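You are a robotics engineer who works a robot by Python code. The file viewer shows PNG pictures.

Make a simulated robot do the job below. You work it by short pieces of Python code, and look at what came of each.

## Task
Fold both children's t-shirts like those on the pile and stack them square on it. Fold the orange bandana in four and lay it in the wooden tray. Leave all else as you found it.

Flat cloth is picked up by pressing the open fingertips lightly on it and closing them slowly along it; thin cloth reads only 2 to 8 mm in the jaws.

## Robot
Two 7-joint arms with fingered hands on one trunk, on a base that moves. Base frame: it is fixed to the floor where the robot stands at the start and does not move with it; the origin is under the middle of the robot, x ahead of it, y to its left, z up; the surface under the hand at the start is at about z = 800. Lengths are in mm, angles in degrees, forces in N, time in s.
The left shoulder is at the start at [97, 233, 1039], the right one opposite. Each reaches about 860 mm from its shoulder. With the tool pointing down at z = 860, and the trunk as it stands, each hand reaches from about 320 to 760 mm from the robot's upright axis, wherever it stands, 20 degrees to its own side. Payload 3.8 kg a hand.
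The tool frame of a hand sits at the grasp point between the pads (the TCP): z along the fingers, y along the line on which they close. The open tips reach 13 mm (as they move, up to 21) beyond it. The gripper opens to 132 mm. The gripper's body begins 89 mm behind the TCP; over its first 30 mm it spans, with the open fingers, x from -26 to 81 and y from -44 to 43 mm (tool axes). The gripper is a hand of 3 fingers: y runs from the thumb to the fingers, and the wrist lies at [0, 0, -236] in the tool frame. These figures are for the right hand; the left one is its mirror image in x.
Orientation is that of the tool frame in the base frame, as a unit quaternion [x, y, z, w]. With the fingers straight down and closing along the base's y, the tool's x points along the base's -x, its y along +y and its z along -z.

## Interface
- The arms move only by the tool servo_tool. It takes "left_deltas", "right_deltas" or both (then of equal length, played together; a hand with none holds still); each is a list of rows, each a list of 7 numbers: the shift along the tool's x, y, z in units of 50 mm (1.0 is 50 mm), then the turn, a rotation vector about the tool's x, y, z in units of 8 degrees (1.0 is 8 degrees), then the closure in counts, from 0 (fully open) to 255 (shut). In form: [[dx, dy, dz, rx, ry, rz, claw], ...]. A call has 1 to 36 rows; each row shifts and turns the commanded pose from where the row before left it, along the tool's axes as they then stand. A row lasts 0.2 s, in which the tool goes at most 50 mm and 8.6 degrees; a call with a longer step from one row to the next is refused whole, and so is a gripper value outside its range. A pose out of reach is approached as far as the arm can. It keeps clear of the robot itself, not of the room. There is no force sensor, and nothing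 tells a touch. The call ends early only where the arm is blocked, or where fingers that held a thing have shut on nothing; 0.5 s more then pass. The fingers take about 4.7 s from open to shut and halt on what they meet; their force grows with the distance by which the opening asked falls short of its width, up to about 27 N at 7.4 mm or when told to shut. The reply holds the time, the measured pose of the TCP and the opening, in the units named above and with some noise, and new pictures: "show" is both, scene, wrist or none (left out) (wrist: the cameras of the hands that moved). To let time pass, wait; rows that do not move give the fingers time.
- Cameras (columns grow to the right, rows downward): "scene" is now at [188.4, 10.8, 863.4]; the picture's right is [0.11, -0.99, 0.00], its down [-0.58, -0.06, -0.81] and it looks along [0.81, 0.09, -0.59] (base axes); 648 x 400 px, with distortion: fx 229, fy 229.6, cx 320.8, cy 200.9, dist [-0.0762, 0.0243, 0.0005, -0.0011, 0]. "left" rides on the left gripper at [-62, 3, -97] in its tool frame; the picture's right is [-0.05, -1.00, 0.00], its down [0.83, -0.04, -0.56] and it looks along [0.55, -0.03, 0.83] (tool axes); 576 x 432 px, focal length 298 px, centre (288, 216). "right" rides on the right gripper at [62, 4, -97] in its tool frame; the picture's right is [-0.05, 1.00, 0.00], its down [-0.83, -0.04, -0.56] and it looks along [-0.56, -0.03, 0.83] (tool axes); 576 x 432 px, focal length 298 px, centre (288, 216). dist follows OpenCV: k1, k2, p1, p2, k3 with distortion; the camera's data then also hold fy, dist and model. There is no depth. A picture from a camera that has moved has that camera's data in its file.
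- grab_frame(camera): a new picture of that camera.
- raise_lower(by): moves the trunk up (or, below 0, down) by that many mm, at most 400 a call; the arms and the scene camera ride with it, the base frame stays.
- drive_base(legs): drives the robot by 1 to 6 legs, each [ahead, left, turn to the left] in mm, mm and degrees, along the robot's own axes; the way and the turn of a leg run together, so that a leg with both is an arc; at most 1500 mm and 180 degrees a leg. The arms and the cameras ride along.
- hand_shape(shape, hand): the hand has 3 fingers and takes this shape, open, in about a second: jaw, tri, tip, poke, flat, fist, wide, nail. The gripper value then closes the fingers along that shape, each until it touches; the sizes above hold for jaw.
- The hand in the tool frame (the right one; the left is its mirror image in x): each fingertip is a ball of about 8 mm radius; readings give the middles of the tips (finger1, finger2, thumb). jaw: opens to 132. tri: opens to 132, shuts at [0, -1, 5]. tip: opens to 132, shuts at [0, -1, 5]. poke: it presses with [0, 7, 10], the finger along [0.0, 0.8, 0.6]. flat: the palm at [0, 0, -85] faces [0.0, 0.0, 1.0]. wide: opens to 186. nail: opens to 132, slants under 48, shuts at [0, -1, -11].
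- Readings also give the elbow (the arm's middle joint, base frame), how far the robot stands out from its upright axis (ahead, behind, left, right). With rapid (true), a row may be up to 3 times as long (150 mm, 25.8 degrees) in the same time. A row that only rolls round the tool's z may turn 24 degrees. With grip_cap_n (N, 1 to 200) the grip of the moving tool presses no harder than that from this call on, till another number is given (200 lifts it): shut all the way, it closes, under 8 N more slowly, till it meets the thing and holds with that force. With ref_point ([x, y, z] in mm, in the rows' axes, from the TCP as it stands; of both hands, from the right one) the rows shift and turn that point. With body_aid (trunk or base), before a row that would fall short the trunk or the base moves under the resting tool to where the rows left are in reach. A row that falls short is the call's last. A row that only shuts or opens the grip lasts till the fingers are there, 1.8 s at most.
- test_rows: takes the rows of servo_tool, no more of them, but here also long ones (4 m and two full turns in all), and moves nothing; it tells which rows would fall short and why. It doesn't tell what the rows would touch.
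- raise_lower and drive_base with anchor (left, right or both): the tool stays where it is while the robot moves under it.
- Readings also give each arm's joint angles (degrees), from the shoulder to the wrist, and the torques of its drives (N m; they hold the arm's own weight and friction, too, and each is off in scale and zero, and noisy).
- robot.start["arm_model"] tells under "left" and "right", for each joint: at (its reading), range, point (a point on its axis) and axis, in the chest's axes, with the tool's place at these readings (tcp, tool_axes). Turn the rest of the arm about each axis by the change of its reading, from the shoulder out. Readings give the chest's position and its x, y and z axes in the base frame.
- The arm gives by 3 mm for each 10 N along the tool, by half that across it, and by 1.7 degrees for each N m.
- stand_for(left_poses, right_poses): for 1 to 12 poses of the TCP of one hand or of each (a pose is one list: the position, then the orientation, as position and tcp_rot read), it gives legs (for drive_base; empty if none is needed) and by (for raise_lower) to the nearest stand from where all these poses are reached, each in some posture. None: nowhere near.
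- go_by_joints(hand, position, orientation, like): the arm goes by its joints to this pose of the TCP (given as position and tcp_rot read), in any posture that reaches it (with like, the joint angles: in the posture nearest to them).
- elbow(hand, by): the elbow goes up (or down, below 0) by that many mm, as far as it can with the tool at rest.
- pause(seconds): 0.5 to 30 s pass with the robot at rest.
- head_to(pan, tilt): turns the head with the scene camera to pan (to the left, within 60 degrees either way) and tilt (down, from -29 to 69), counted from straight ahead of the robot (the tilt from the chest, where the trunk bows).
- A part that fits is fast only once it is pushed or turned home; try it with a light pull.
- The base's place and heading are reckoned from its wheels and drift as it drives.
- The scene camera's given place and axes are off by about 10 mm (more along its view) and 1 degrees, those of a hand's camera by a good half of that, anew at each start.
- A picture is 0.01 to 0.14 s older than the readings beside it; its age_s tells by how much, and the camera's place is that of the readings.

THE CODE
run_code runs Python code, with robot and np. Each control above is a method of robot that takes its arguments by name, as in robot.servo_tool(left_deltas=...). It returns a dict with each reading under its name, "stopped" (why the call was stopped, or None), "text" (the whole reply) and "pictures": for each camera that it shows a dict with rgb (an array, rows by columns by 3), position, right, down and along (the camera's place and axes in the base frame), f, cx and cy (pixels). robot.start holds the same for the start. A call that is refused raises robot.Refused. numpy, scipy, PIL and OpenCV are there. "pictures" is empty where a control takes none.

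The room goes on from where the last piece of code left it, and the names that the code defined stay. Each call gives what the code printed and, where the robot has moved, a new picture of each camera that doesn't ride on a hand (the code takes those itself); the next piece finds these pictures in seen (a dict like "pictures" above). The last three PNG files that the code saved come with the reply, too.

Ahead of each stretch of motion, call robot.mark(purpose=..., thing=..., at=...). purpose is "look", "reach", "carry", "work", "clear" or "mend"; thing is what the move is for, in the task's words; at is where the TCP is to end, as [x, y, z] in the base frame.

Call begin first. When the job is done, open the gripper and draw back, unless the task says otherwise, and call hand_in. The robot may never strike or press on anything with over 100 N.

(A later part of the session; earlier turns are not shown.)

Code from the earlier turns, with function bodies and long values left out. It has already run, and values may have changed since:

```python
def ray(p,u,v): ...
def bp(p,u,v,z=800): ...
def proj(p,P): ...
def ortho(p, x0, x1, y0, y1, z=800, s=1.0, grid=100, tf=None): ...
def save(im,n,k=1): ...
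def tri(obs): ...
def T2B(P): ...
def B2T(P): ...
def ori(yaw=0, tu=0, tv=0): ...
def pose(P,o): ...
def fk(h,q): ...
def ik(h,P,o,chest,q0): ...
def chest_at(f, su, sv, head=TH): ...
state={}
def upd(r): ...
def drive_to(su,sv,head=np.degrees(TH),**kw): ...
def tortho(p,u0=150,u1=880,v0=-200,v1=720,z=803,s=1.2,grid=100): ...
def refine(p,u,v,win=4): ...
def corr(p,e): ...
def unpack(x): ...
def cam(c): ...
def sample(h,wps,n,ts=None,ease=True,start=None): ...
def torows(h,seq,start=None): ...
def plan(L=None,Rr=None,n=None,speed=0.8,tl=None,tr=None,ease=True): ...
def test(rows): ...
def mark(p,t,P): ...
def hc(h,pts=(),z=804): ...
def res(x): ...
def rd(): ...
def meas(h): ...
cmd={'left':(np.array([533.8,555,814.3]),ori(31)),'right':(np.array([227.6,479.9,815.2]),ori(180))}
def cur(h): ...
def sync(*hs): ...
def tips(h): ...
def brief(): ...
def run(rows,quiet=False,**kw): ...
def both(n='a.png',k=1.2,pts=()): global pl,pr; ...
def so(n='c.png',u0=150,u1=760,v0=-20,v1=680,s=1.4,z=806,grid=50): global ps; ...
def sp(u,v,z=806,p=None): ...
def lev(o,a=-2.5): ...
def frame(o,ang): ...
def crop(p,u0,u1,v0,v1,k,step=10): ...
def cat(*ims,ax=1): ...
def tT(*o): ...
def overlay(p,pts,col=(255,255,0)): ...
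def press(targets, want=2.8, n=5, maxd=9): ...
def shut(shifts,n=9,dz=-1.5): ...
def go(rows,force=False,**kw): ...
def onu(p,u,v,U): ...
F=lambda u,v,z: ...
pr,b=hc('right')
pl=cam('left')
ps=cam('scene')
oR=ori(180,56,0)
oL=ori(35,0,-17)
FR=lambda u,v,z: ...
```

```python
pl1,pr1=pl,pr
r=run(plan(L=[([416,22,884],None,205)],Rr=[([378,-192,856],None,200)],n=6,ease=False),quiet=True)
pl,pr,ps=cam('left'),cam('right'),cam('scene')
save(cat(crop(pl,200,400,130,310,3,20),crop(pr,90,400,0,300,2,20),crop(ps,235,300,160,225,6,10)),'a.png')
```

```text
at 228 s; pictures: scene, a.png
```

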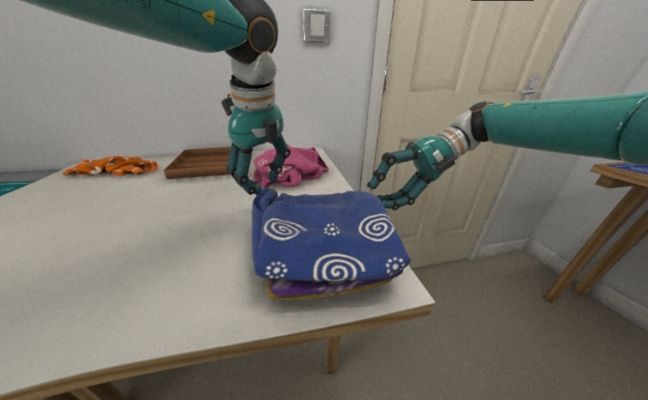

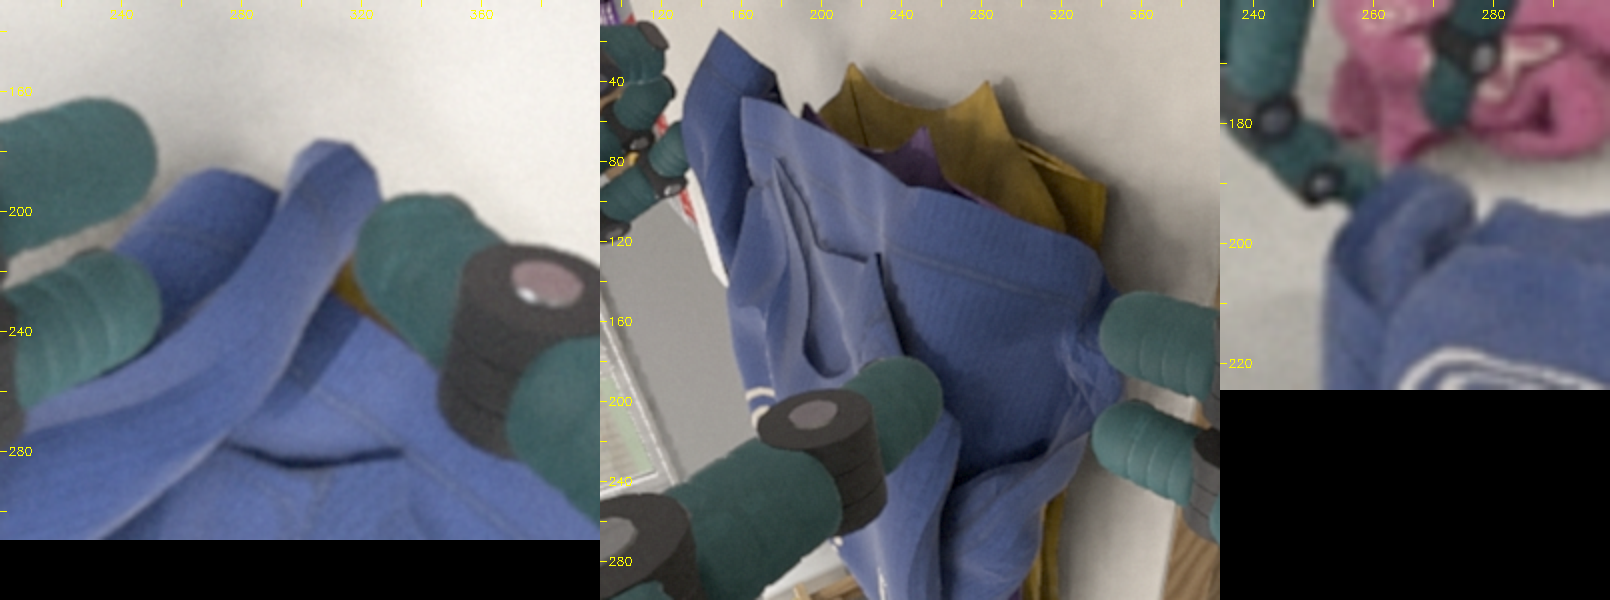

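```python
print(tT((pl,310,177),(pr,149,14)),tT((pl,290,235),(pr,132,62)),tT((pl,273,186),(pr,176,36)))
mark('mend','blue t-shirt, left hem corner',[415,16,846])
oL=ori(35,-6,-14)
r=go(plan(L=[([414,17,868],oL,200),([415,16,846],oL,200)],Rr=[([372,-240,900],ori(180,45,0),180)],n=6),quiet=True);print(tips('left'))
pl,a=hc('left')
r=run(plan(L=[([415,16,845],None,255)],n=7,ease=False),quiet=True);print(state['left_finger_gap'])
r=run(plan(L=[([412,16,885],)],n=4));pl,b=hc('left');save(cat(a,b),'a.png')
```

```text
(array([440.6,  11.6, 851.8]), [array([ 4.8, -6.2]), array([1.4, 6.1])]) (array([412.8,  10.8, 873.6]), [array([ 1.6, -2.8]), array([0.1, 2.1])]) (array([424.8,  19.8, 833.5]), [array([ 4.4, -6.5]), array([0.7, 6. ])])
[[415.6  40.3 837.1]
 [395.9  26.  833.3]
 [430.   -2.9 846.4]]
5.7
left [412.6  15.4 883.9] off [ 0.6 -0.6 -1.1] 0.3 gap 5.7 q [  88.   22.  -77.   60. -103.   69.    2.]
right [ 372.3 -239.6  899.5] off [ 0.3  0.4 -0.5] 0.1 gap 37.8 q [ 58.  50. -36.  51. -71.  86. -87.]
base [-183.   30.] -21.1 stopped None t 233.6
at 234 s; pictures: scene, a.png
```

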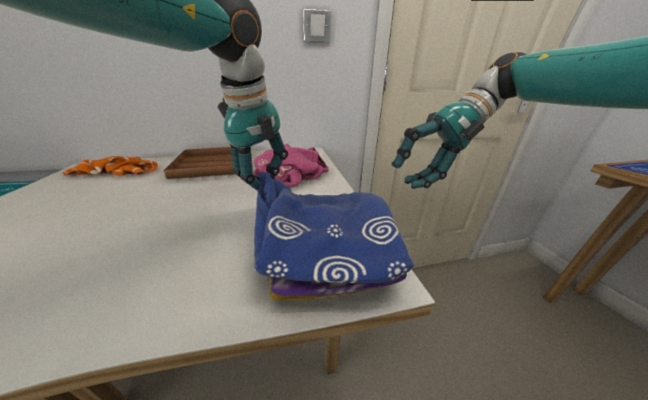

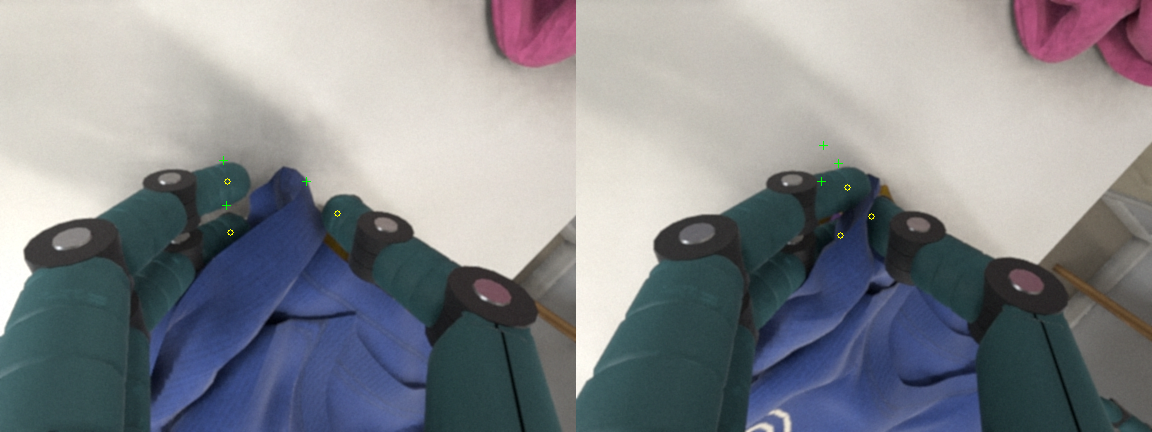

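```python
mark('mend','blue t-shirt, lift off the pile',[385,-10,1160])
r=go(plan(L=[([400,5,1000],ori(20,-6,-14)),([385,-5,1160],ori(0,-10,-14))],speed=0.7))
both('a.png');ps=cam('scene');save(crop(ps,220,440,0,320,3,20),'b.png')
```

```text
left [ 386.2   -4.7 1158.6] off [ 1.2  0.3 -1.4] 0.3 gap 5.7 q [110.  29. -66.  60. -87.  90. -34.]
right [ 372.3 -239.5  899.6] off [ 0.3  0.5 -0.4] 0.1 gap 37.8 q [ 58.  50. -36.  51. -71.  86. -87.]
base [-183.   30.] -21.1 stopped None t 237.0
at 238 s; pictures: scene, a.png, b.png
```

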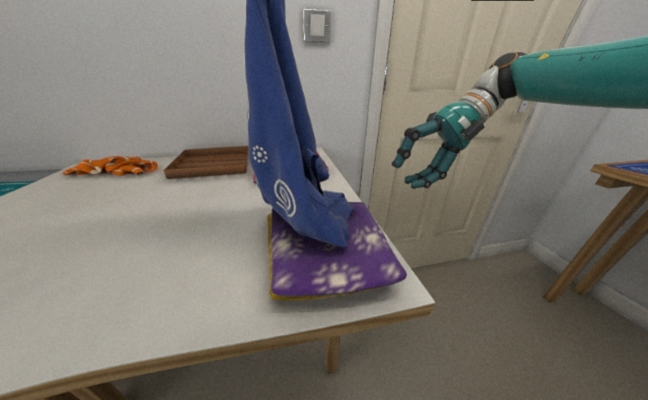

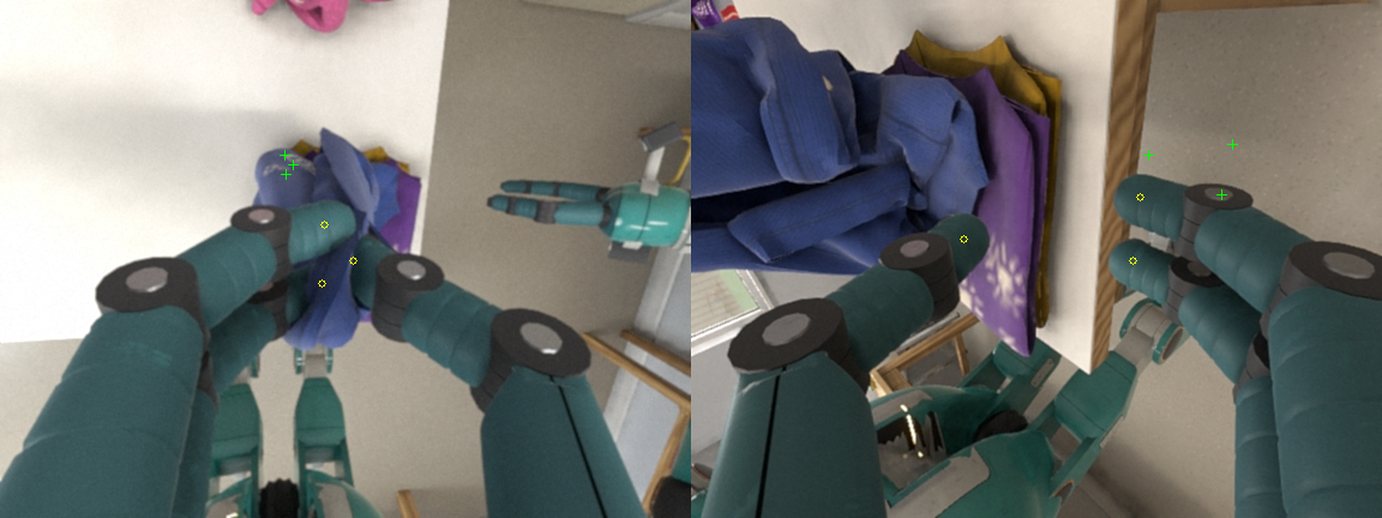

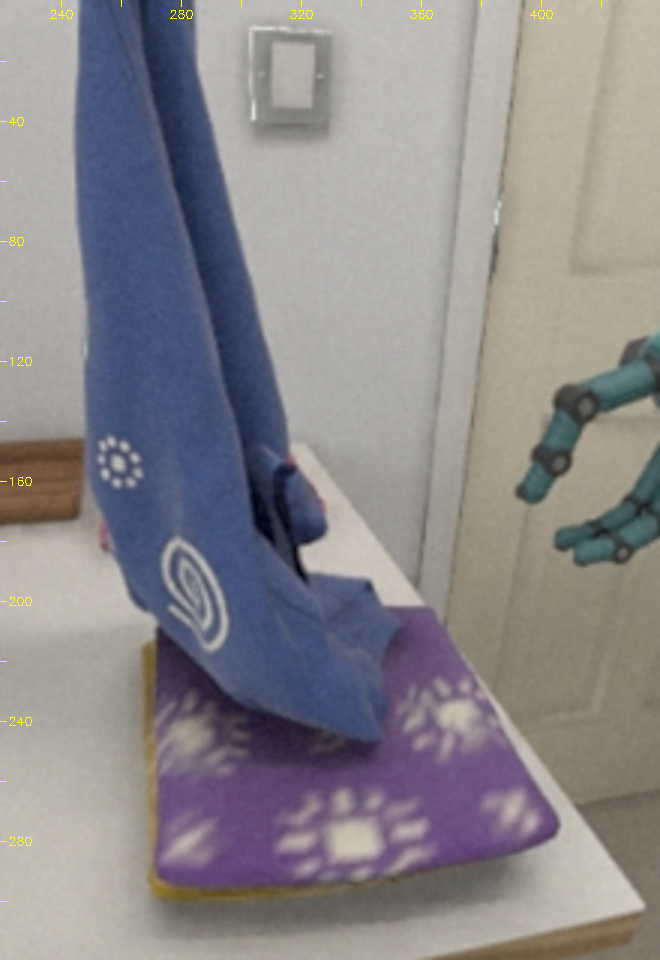

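```python
mark('mend','blue t-shirt, carry to the free table',[330,400,1420])
r=go(plan(L=[([365,-10,1300],ori(0,-10,-35)),([350,20,1425],ori(0,-12,-55)),([340,90,1425],ori(0,-12,-55))],Rr=[([330,-260,1000],ori(180,45,-10),180)],speed=0.9))
r=drive_to(-200,350);sync()
r=upd(robot.head_to(pan=0,tilt=8))
ps=cam('scene');brief();save(crop(ps,200,440,0,400,2,20),'b.png')
```

```text
left [ 340.5   89.5 1423.3] off [ 0.5 -0.5 -1.7] 0.3 gap 5.4 q [ 126.   55.  -60.   90. -101.   87.  -23.]
right [ 330.3 -260.7  999.8] off [ 0.3 -0.7 -0.2] 0.4 gap 37.8 q [ 48.  67. -26.  82. -66.  78. -74.]
base [-183.   30.] -21.1 stopped None t 240.6
left [ 324.3  410.9 1423.6] off [-0.  -0.4  0.1] 0.1 gap 5.4 q [ 126.   55.  -60.   90. -101.   87.  -23.]
right [313.   60.5 999.9] off [-0.  -0.2 -0.2] 0.0 gap 37.8 q [ 48.  67. -26.  82. -66.  78. -74.]
base [-197.  350.] -21.0 stopped None t 245.7
at 246 s; pictures: scene, b.png
```

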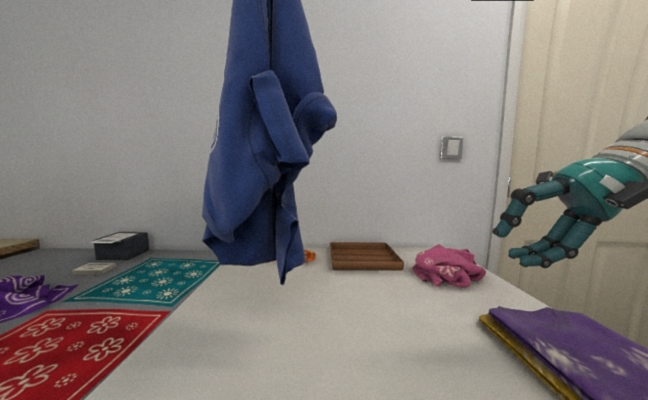

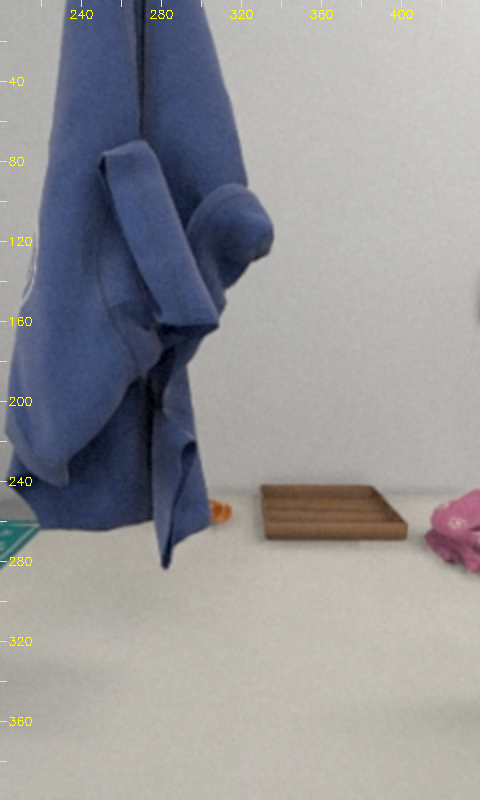

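```python
print([onu(ps,*uv,340) for uv in[(335,118),(315,92),(283,283),(260,72),(305,163)]])
mark('mend','blue t-shirt, right hem corner',[335,240,1130])
r=go(plan(Rr=[([325,150,1090],ori(135,60,-8),170),([335,245,1135],ori(90,72,-5),160)],speed=1.1))
pr,a=hc('right');ps=cam('scene');save(cat(a,crop(ps,230,370,50,190,4,10)),'a.png',1.2)
```

```text
[array([ 340.,  325., 1178.]), array([ 340.,  353., 1213.]), array([340., 402., 930.]), array([ 340.,  430., 1240.]), array([ 340.,  367., 1114.])]
left [ 324.3  410.9 1423.6] off [-0.  -0.4  0.1] 0.1 gap 5.4 q [ 126.   55.  -60.   90. -101.   87.  -23.]
right [ 334.6  244.7 1135.9] off [-0.4 -0.3  0.9] 0.3 gap 47.1 q [ 65.  57. -37.  82. -44.  64.  24.]
base [-197.  350.] -21.0 stopped None t 249.6
at 250 s; pictures: scene, a.png
```

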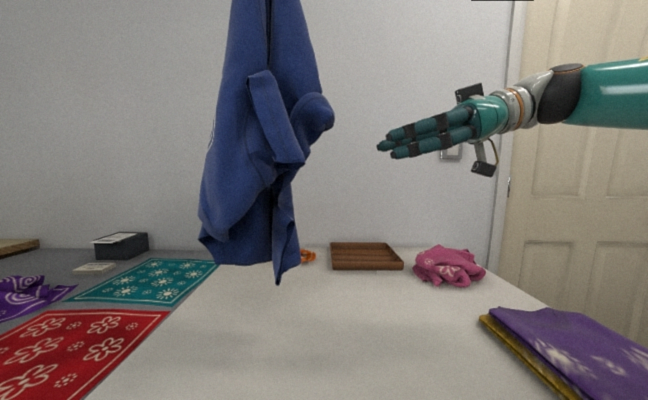

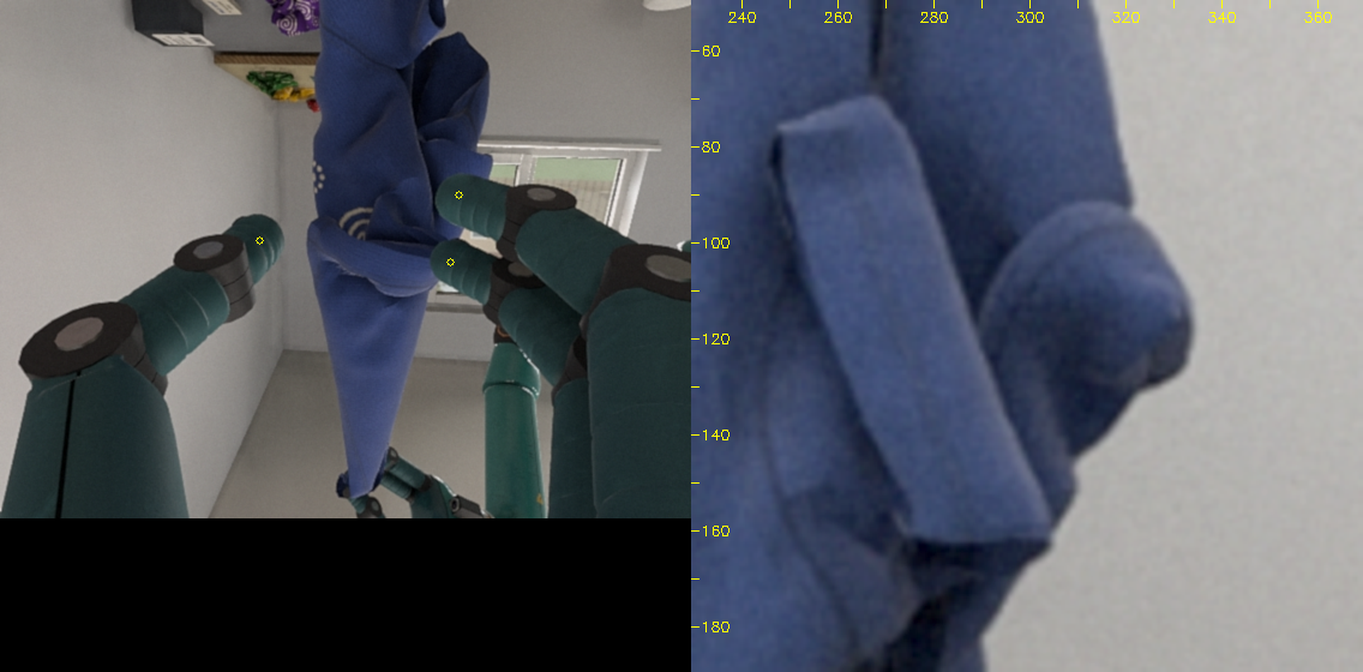

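```python
im=crop(pr,230,430,0,270,4,20);save(im[::-1,::-1].copy(),'a.png')
```

```text
at 250 s; pictures: a.png
```

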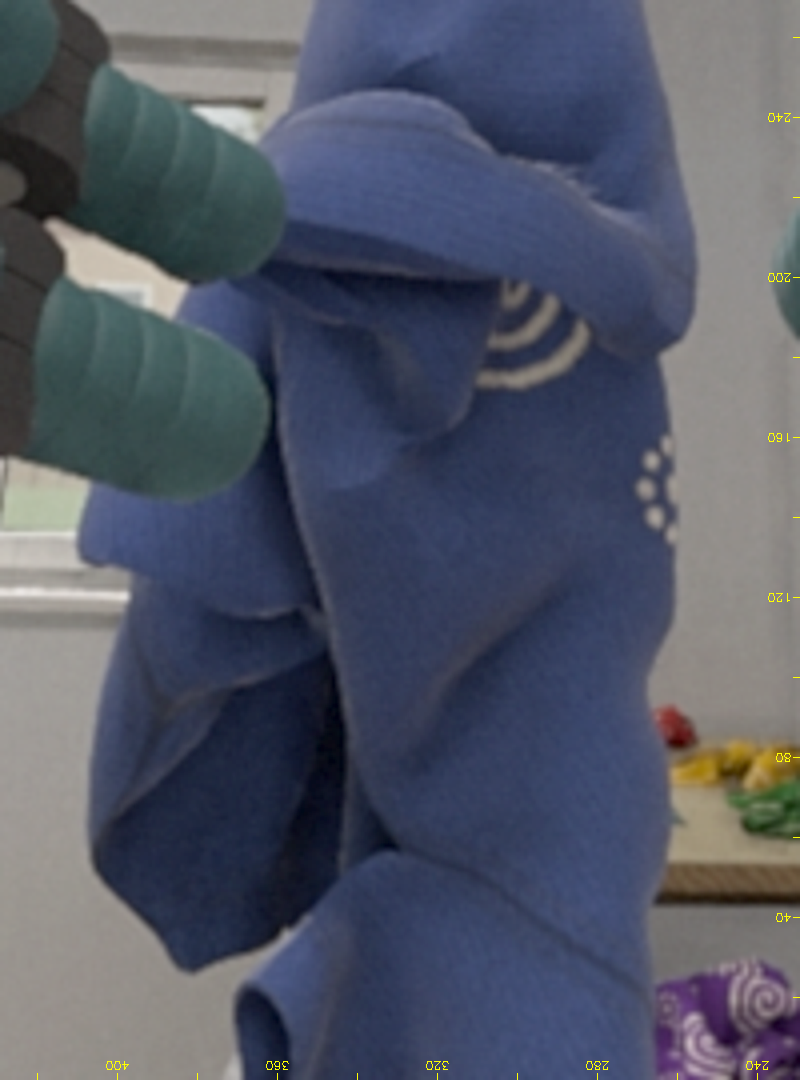

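```python
def epi(p,uv,q,ds=range(100,400,20)):
    o=np.array(p['position']);d=ray(p,*uv)
    return [(np.round(B2T(o+d*s)),np.round(proj(q,o+d*s))) for s in ds]
for uv in[(362,198),(357,160),(330,243),(258,205),(408,130)]:
    print(uv,[(a.astype(int).tolist(),b.astype(int).tolist()) for a,b in epi(pr,uv,ps,range(170,290,15))])
pl=cam('left');save(cat(crop(ps,240,350,60,220,5,10),crop(pl,150,450,0,300,2,20)),'a.png')
```

```text
(362, 198) [([301, 297, 1145], [359, 139]), ([299, 311, 1148], [348, 136]), ([296, 325, 1151], [337, 132]), ([293, 340, 1154], [326, 129]), ([291, 354, 1157], [314, 126]), ([288, 369, 1160], [302, 123]), ([286, 383, 1163], [290, 120]), ([283, 398, 1166], [277, 117])]
(357, 160) [([305, 300, 1124], [356, 155]), ([303, 315, 1126], [344, 153]), ([301, 330, 1127], [333, 152]), ([299, 345, 1128], [322, 151]), ([296, 359, 1130], [310, 150]), ([294, 374, 1131], [298, 148]), ([292, 389, 1132], [286, 147]), ([290, 404, 1134], [273, 146])]
(330, 243) [([317, 291, 1170], [362, 121]), ([316, 305, 1176], [351, 116]), ([315, 319, 1181], [341, 112]), ([314, 333, 1186], [331, 107]), ([313, 347, 1192], [320, 102]), ([311, 361, 1197], [309, 98]), ([310, 375, 1202], [298, 93]), ([309, 389, 1208], [287, 88])]
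(258, 205) [([359, 295, 1151], [353, 139]), ([362, 310, 1155], [344, 137]), ([364, 324, 1159], [334, 134]), ([367, 338, 1162], [325, 132]), ([369, 353, 1166], [315, 130]), ([372, 367, 1170], [306, 127]), ([374, 381, 1173], [297, 125]), ([376, 396, 1177], [288, 123])]
(408, 130) [([282, 296, 1108], [362, 168]), ([278, 310, 1108], [351, 168]), ([273, 324, 1108], [339, 168]), ([269, 339, 1107], [327, 167]), ([265, 353, 1107], [315, 168]), ([260, 367, 1107], [302, 168]), ([256, 382, 1107], [288, 168]), ([252, 396, 1107], [274, 168])]
at 250 s; pictures: a.png
```

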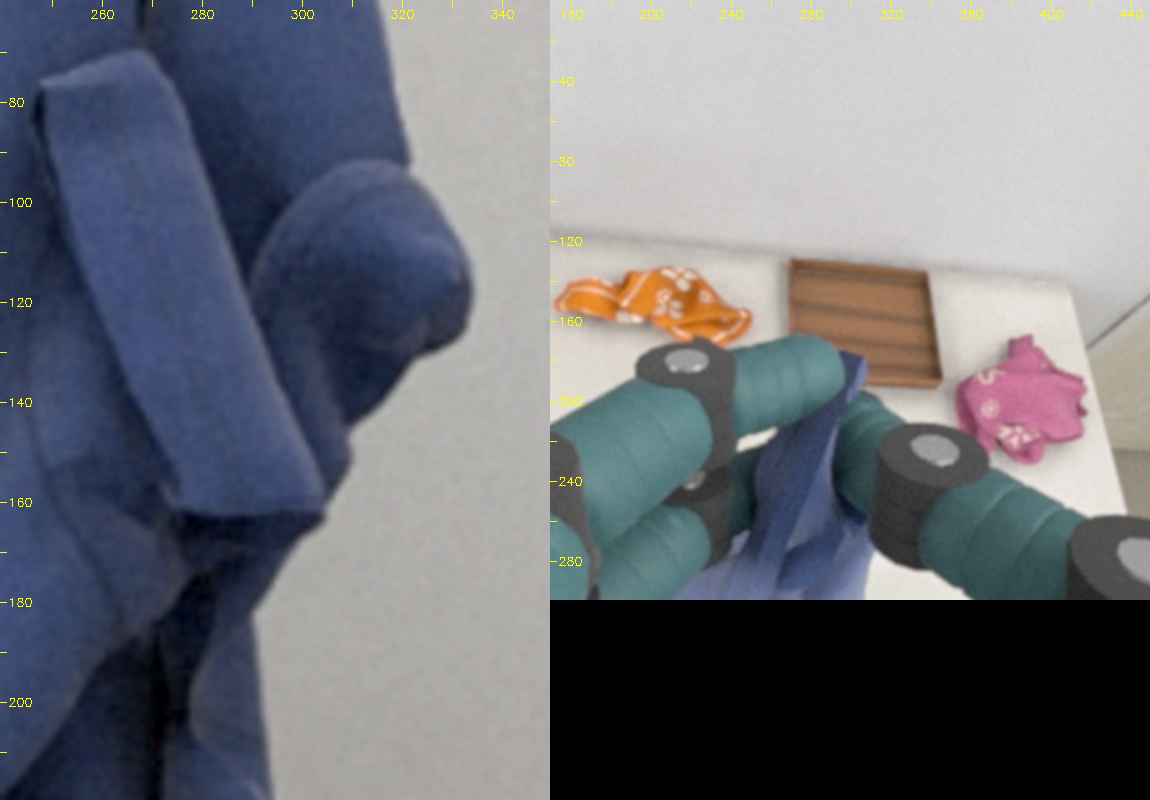

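```python
mark('mend','blue t-shirt, right hem corner',[304,346,1172])
r=go(plan(Rr=[([308,300,1178],ori(90,78,0),160),([304,346,1172],)],n=8),quiet=True)
pr,a=hc('right');ps=cam('scene');c=crop(ps,260,400,60,168,4,20)
save(cat(a,c),'a.png')
```

```text
at 252 s; pictures: scene, a.png
```

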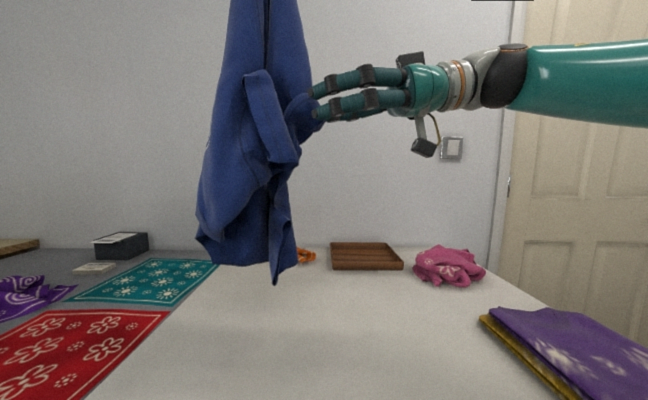

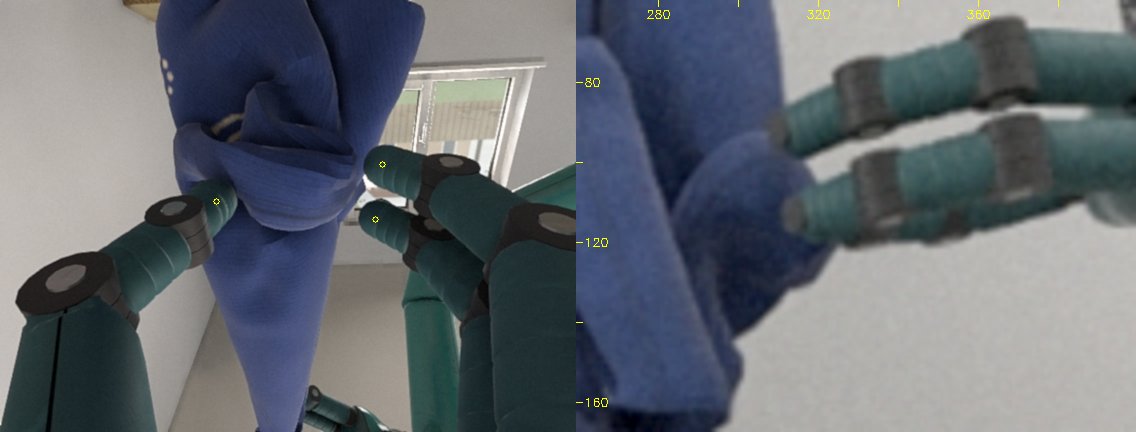

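```python
r=run(plan(Rr=[([303,358,1165],None,200),([303,360,1164],None,255)],n=11,tr=[.45,1],ease=False),quiet=True);print(state['right_finger_gap'])
r=run(plan(Rr=[([305,325,1175],)],n=4))
pr,a=hc('right');ps=cam('scene');save(cat(a,crop(ps,260,400,60,168,4,20)),'a.png')
```

```text
8.7
left [ 324.3  410.9 1423.6] off [-0.  -0.4  0.1] 0.0 gap 5.4 q [ 126.   55.  -60.   90. -101.   87.  -23.]
right [ 305.8  323.2 1176.8] off [ 0.8 -1.8  1.8] 0.1 gap 8.7 q [ 68.  52. -38.  88. -44.  56.  33.]
base [-197.  350.] -21.0 stopped None t 259.1
at 259 s; pictures: scene, a.png
```

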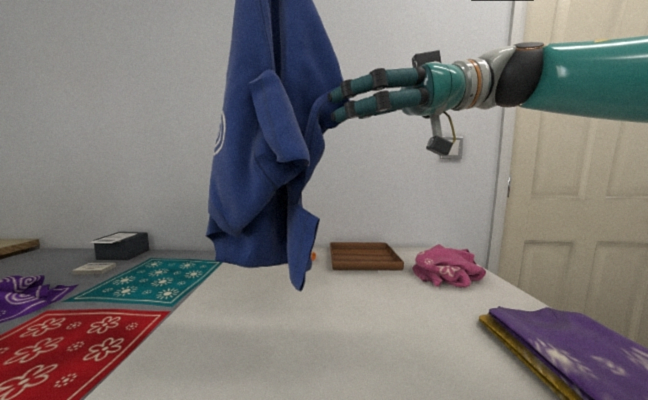

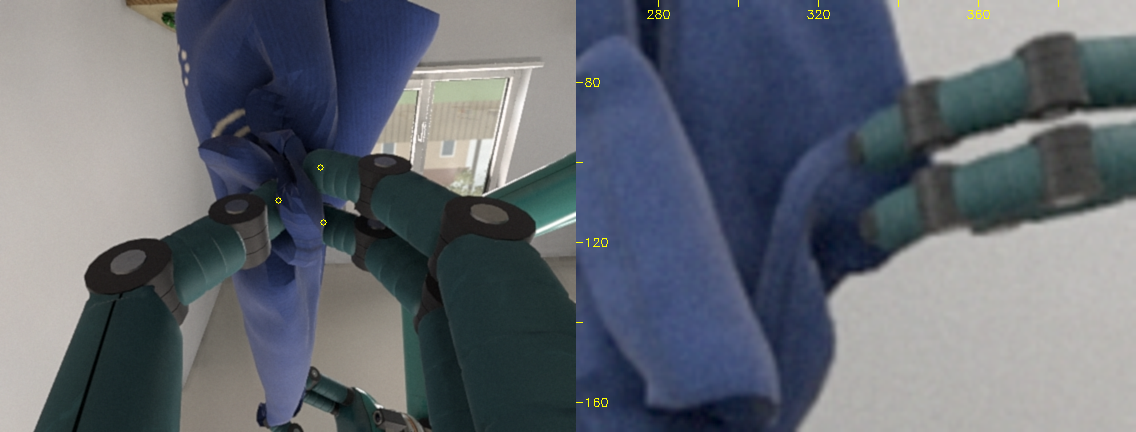

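```python
mark('mend','blue t-shirt, spread it',[320,205,1300])
r=go(plan(L=[([325,460,1375],ori(10,-18,-42)),([320,488,1300],ori(20,-22,-28))],Rr=[([312,255,1225],ori(90,62,-10)),([320,212,1300],ori(90,42,-20))],speed=0.7))
ps=cam('scene');both('a.png');save(crop(ps,130,500,0,400,2,20),'b.png')
```

```text
left [ 318.9  487.5 1301.5] off [-1.1 -0.5  1.5] 0.3 gap 5.4 q [108.  66. -54.  90. -78.  87. -14.]
right [ 319.6  211.5 1302.1] off [-0.4 -0.5  2.1] 0.3 gap 8.7 q [ 99.  67. -47.  84. -63.  79.  48.]
base [-197.  350.] -21.0 stopped None t 261.8
at 262 s; pictures: scene, a.png, b.png
```

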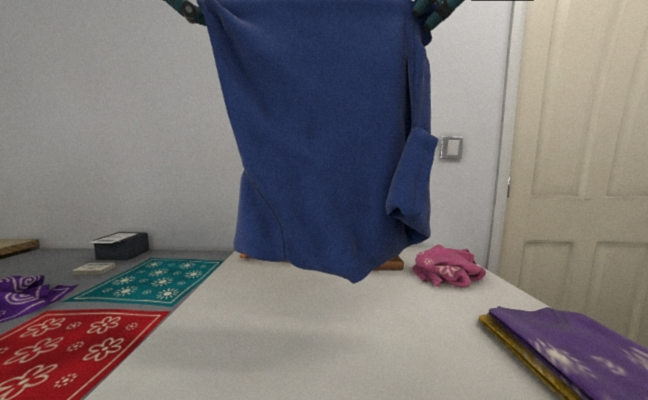

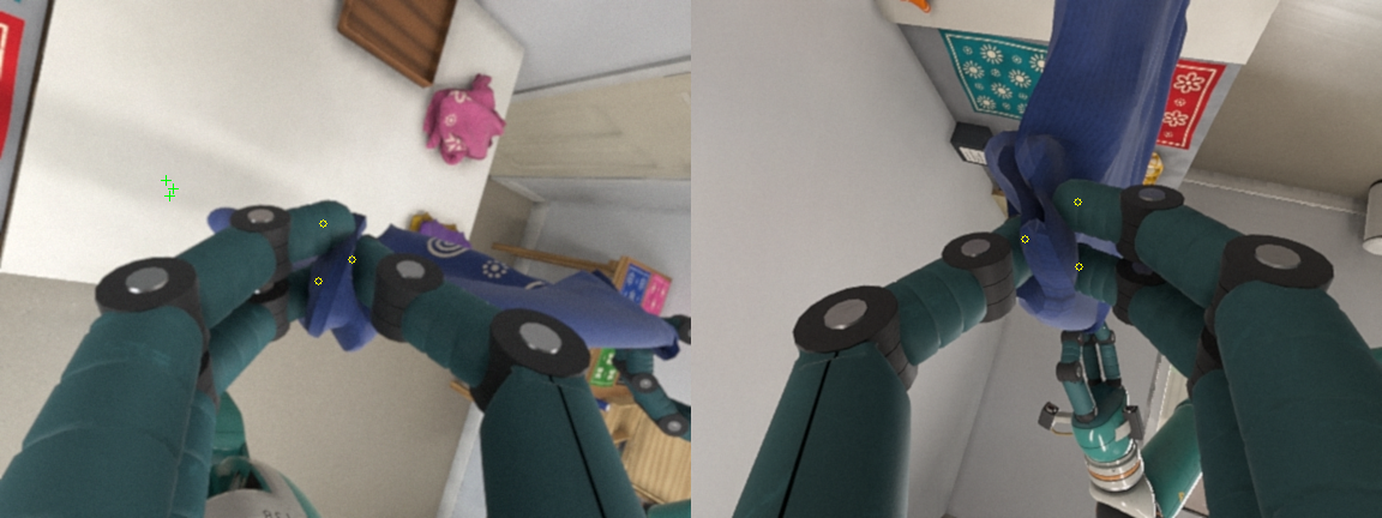

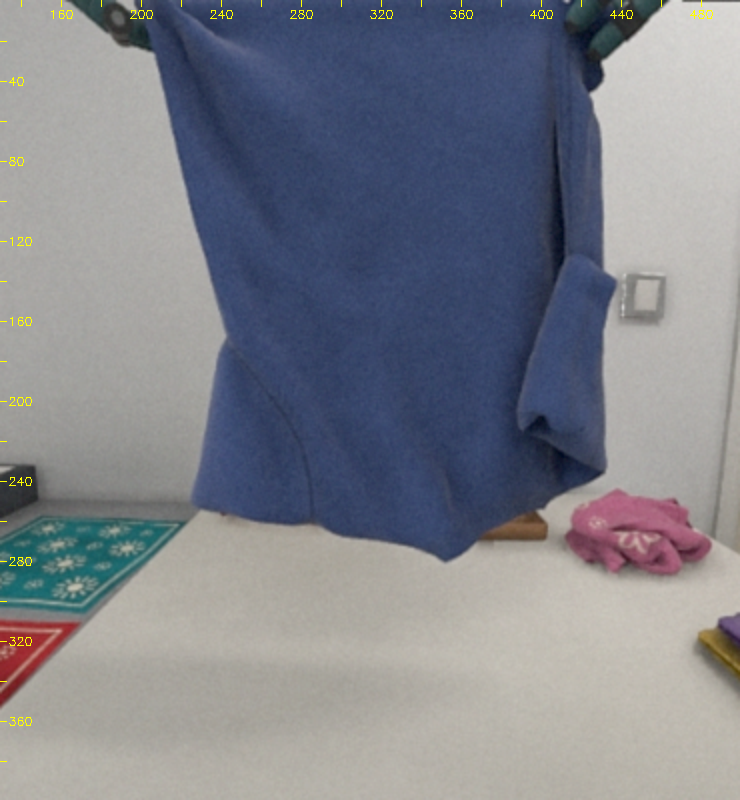

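```python
r=go(plan(L=[([320,503,1235],ori(20,-22,-22))],Rr=[([320,197,1235],ori(90,42,-16))],speed=0.5))
ps=cam('scene');both('a.png');save(crop(ps,170,480,0,340,3,20),'b.png');rd()
```

```text
left [ 319.2  501.2 1236.9] off [-0.8 -1.8  1.9] 0.2 gap 5.4 q [101.  68. -54.  93. -76.  85. -16.]
right [ 320.   198.2 1236.7] off [-0.   1.2  1.7] 0.3 gap 8.1 q [ 90.  69. -47.  88. -61.  76.  44.]
base [-197.  350.] -21.0 stopped None t 265.1
   l [ 319.2  501.2 1236.9] tipz [3.6, 3.5, 0.8] gap 5.4 tq [12.39, 5.72, 5.94, -2.68, -0.81, 0.55, -0.07]
   r [ 320.   198.2 1236.7] tipz [2.8, 4.9, 2.6] gap 8.1 tq [14.46, 7.01, 6.86, -1.62, -0.8, -0.08, -0.04]
at 265 s; pictures: scene, a.png, b.png
```

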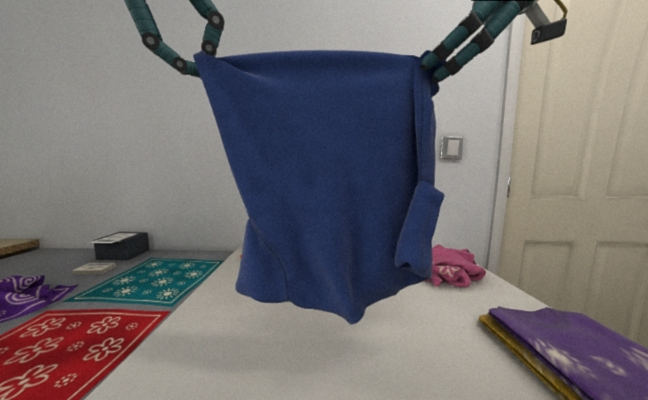

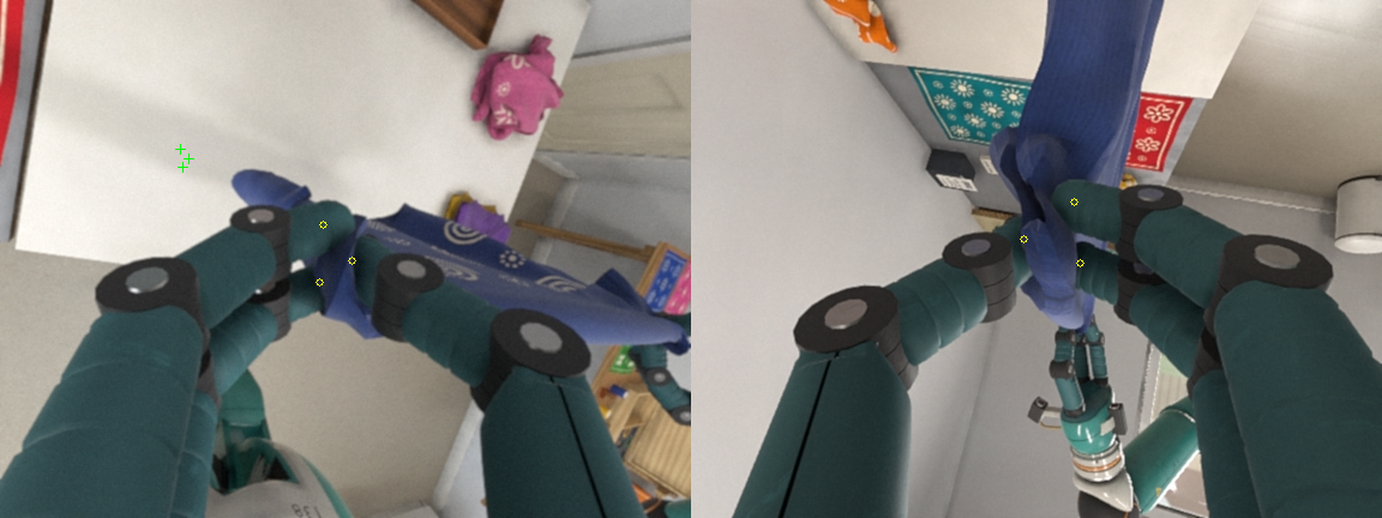

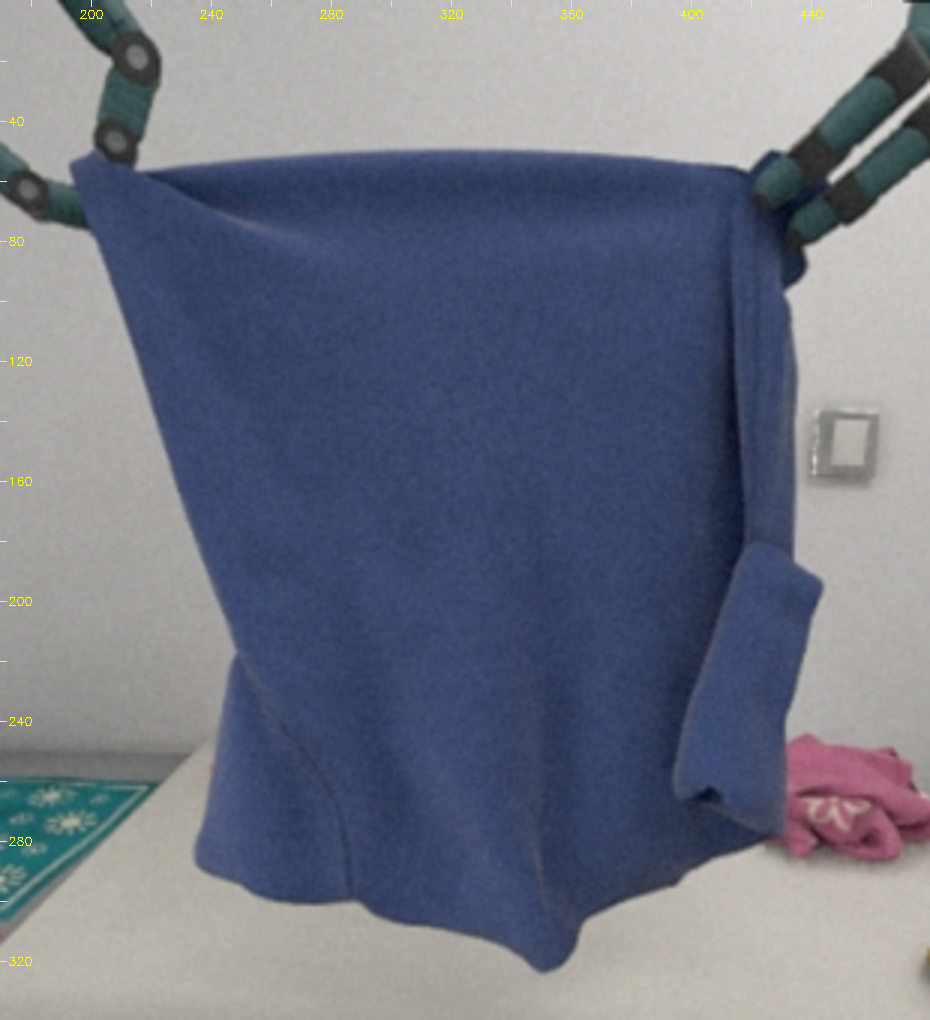

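```python
mark('mend','blue t-shirt, spread it',[400,201,875])
W=[(140,1225,-8),(125,1090,-4),(215,965,-4),(320,895,-10),(400,875,-18)]
rows=plan(L=[([u,500,z],ori(20,-24,t)) for u,z,t in W],Rr=[([u,200,z],ori(90,s,t)) for (u,z,t),s in zip(W,(40,36,30,26,25))],speed=0.85)
r=go(rows)
r=upd(robot.head_to(pan=0,tilt=40))
ps=cam('scene');both('a.png')
```

```text
left [399.7 497.8 876. ] off [-0.3 -2.2  1. ] 0.3 gap 5.1 q [ 72.  52. -68.  78. -91.  52. -32.]
right [400.  201.5 876.8] off [0.  1.5 1.8] 0.3 gap 8.4 q [ 70.  50. -65.  77. -91.  53.  36.]
base [-197.  350.] -21.0 stopped None t 270.4
at 272 s; pictures: scene, a.png
```

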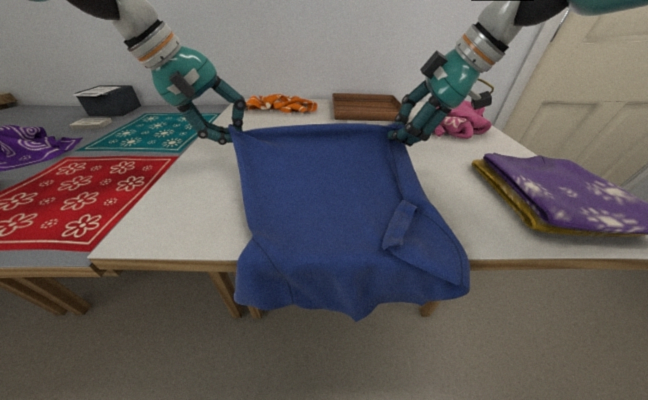

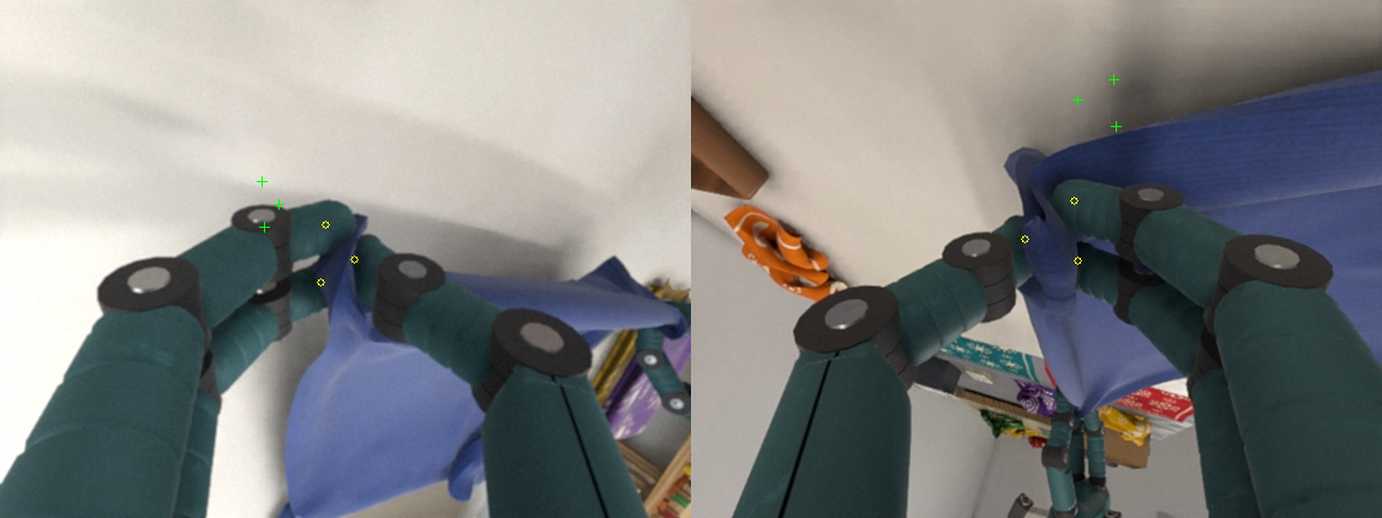

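```python
mark('mend','blue t-shirt, spread it',[575,205,835])
r=drive_to(-40,350);sync()
r=go(plan(L=[([580,500,835],ori(20,-22,-16))],Rr=[([580,208,835],ori(90,22,-16))],n=5))
r=upd(robot.head_to(pan=0,tilt=48))
so(u0=100,u1=700);both('a.png')
```

```text
left [580.2 498.9 836.2] off [ 0.2 -1.1  1.2] 0.2 gap 5.1 q [ 72.  43. -69.  63. -88.  53. -41.]
right [579.7 209.4 835.9] off [-0.3  1.4  0.9] 0.3 gap 8.4 q [ 71.  42. -67.  63. -91.  54.  30.]
base [-48. 347.] -21.1 stopped None t 275.3
at 276 s; pictures: scene, c.png, a.png
```

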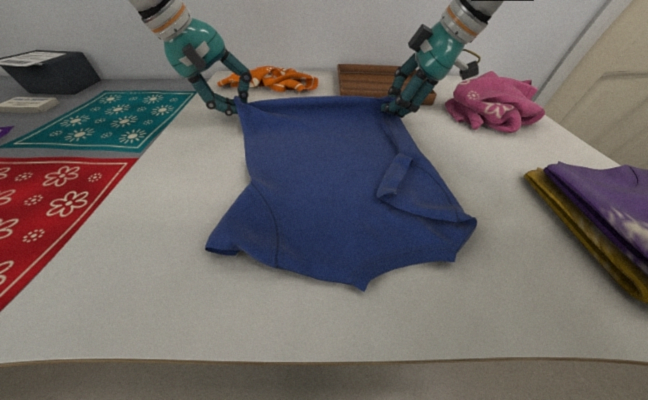

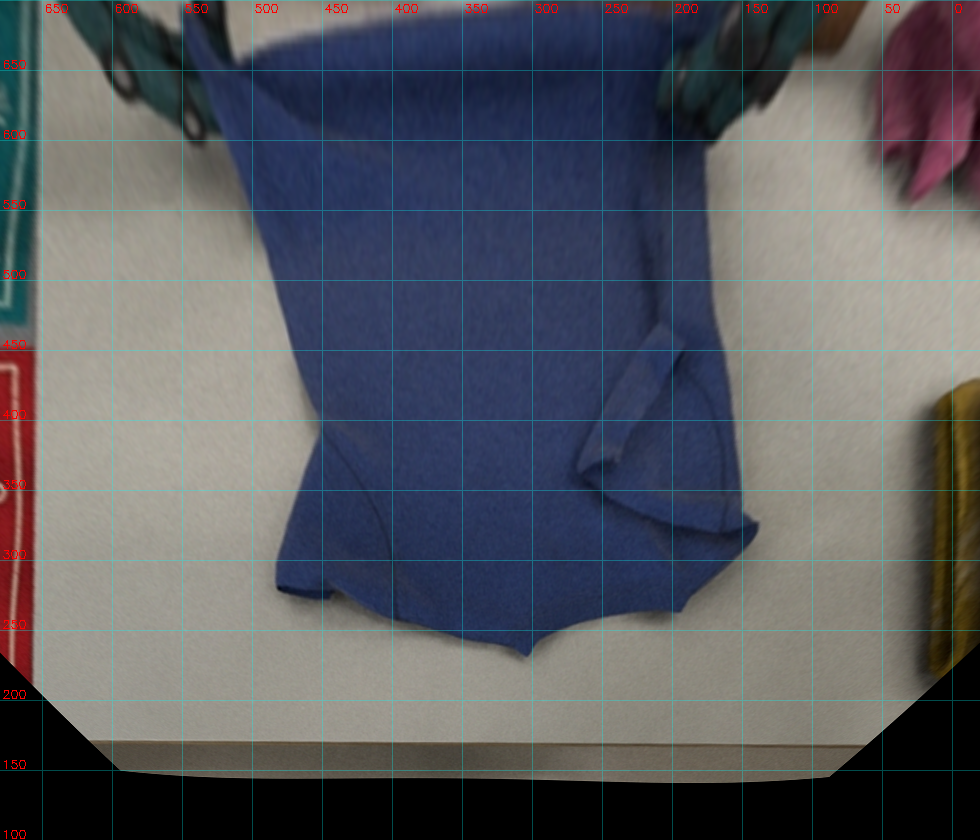

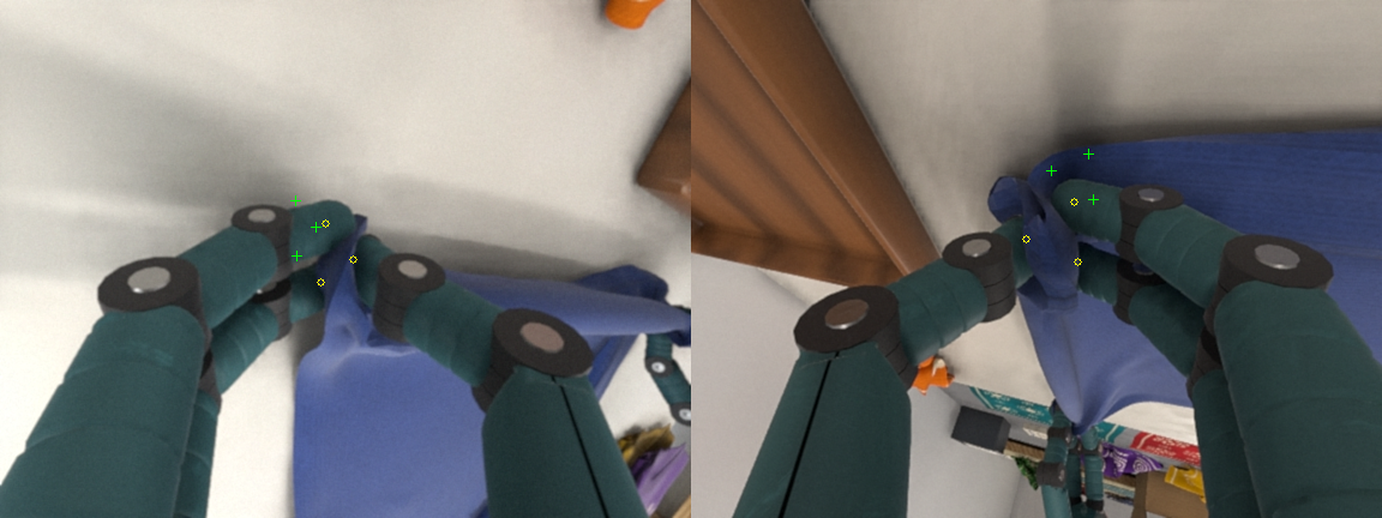

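```python
mark('mend','blue t-shirt, shoulders',[268,375,860])
rows=plan(L=[([578,503,836],None,190),([560,515,880],ori(25,-15,-12),190),([400,440,915],ori(70,-6,-4),200),([268,372,860],ori(84,0,0),203)],
 Rr=[([578,205,838],None,175),([560,195,885],ori(90,16,-12),180),([420,170,915],ori(115,5,-4),200),([308,180,860],ori(132,0,0),203)],n=26,tl=[.25,.38,.7,1],tr=[.25,.38,.7,1],ease=False)
r=go(rows);so(u0=100,u1=700);both('a.png')
```

```text
left [268.1 372.3 862. ] off [0.1 0.3 2. ] 0.1 gap 27.3 q [  82.   36.  -82.  117. -103.   82.   94.]
right [308.5 180.1 860.7] off [0.5 0.1 0.7] 0.4 gap 26.1 q [  75.   60.  -79.  122. -102.   78.   37.]
base [-48. 347.] -21.1 stopped None t 283.7
at 284 s; pictures: scene, c.png, a.png
```

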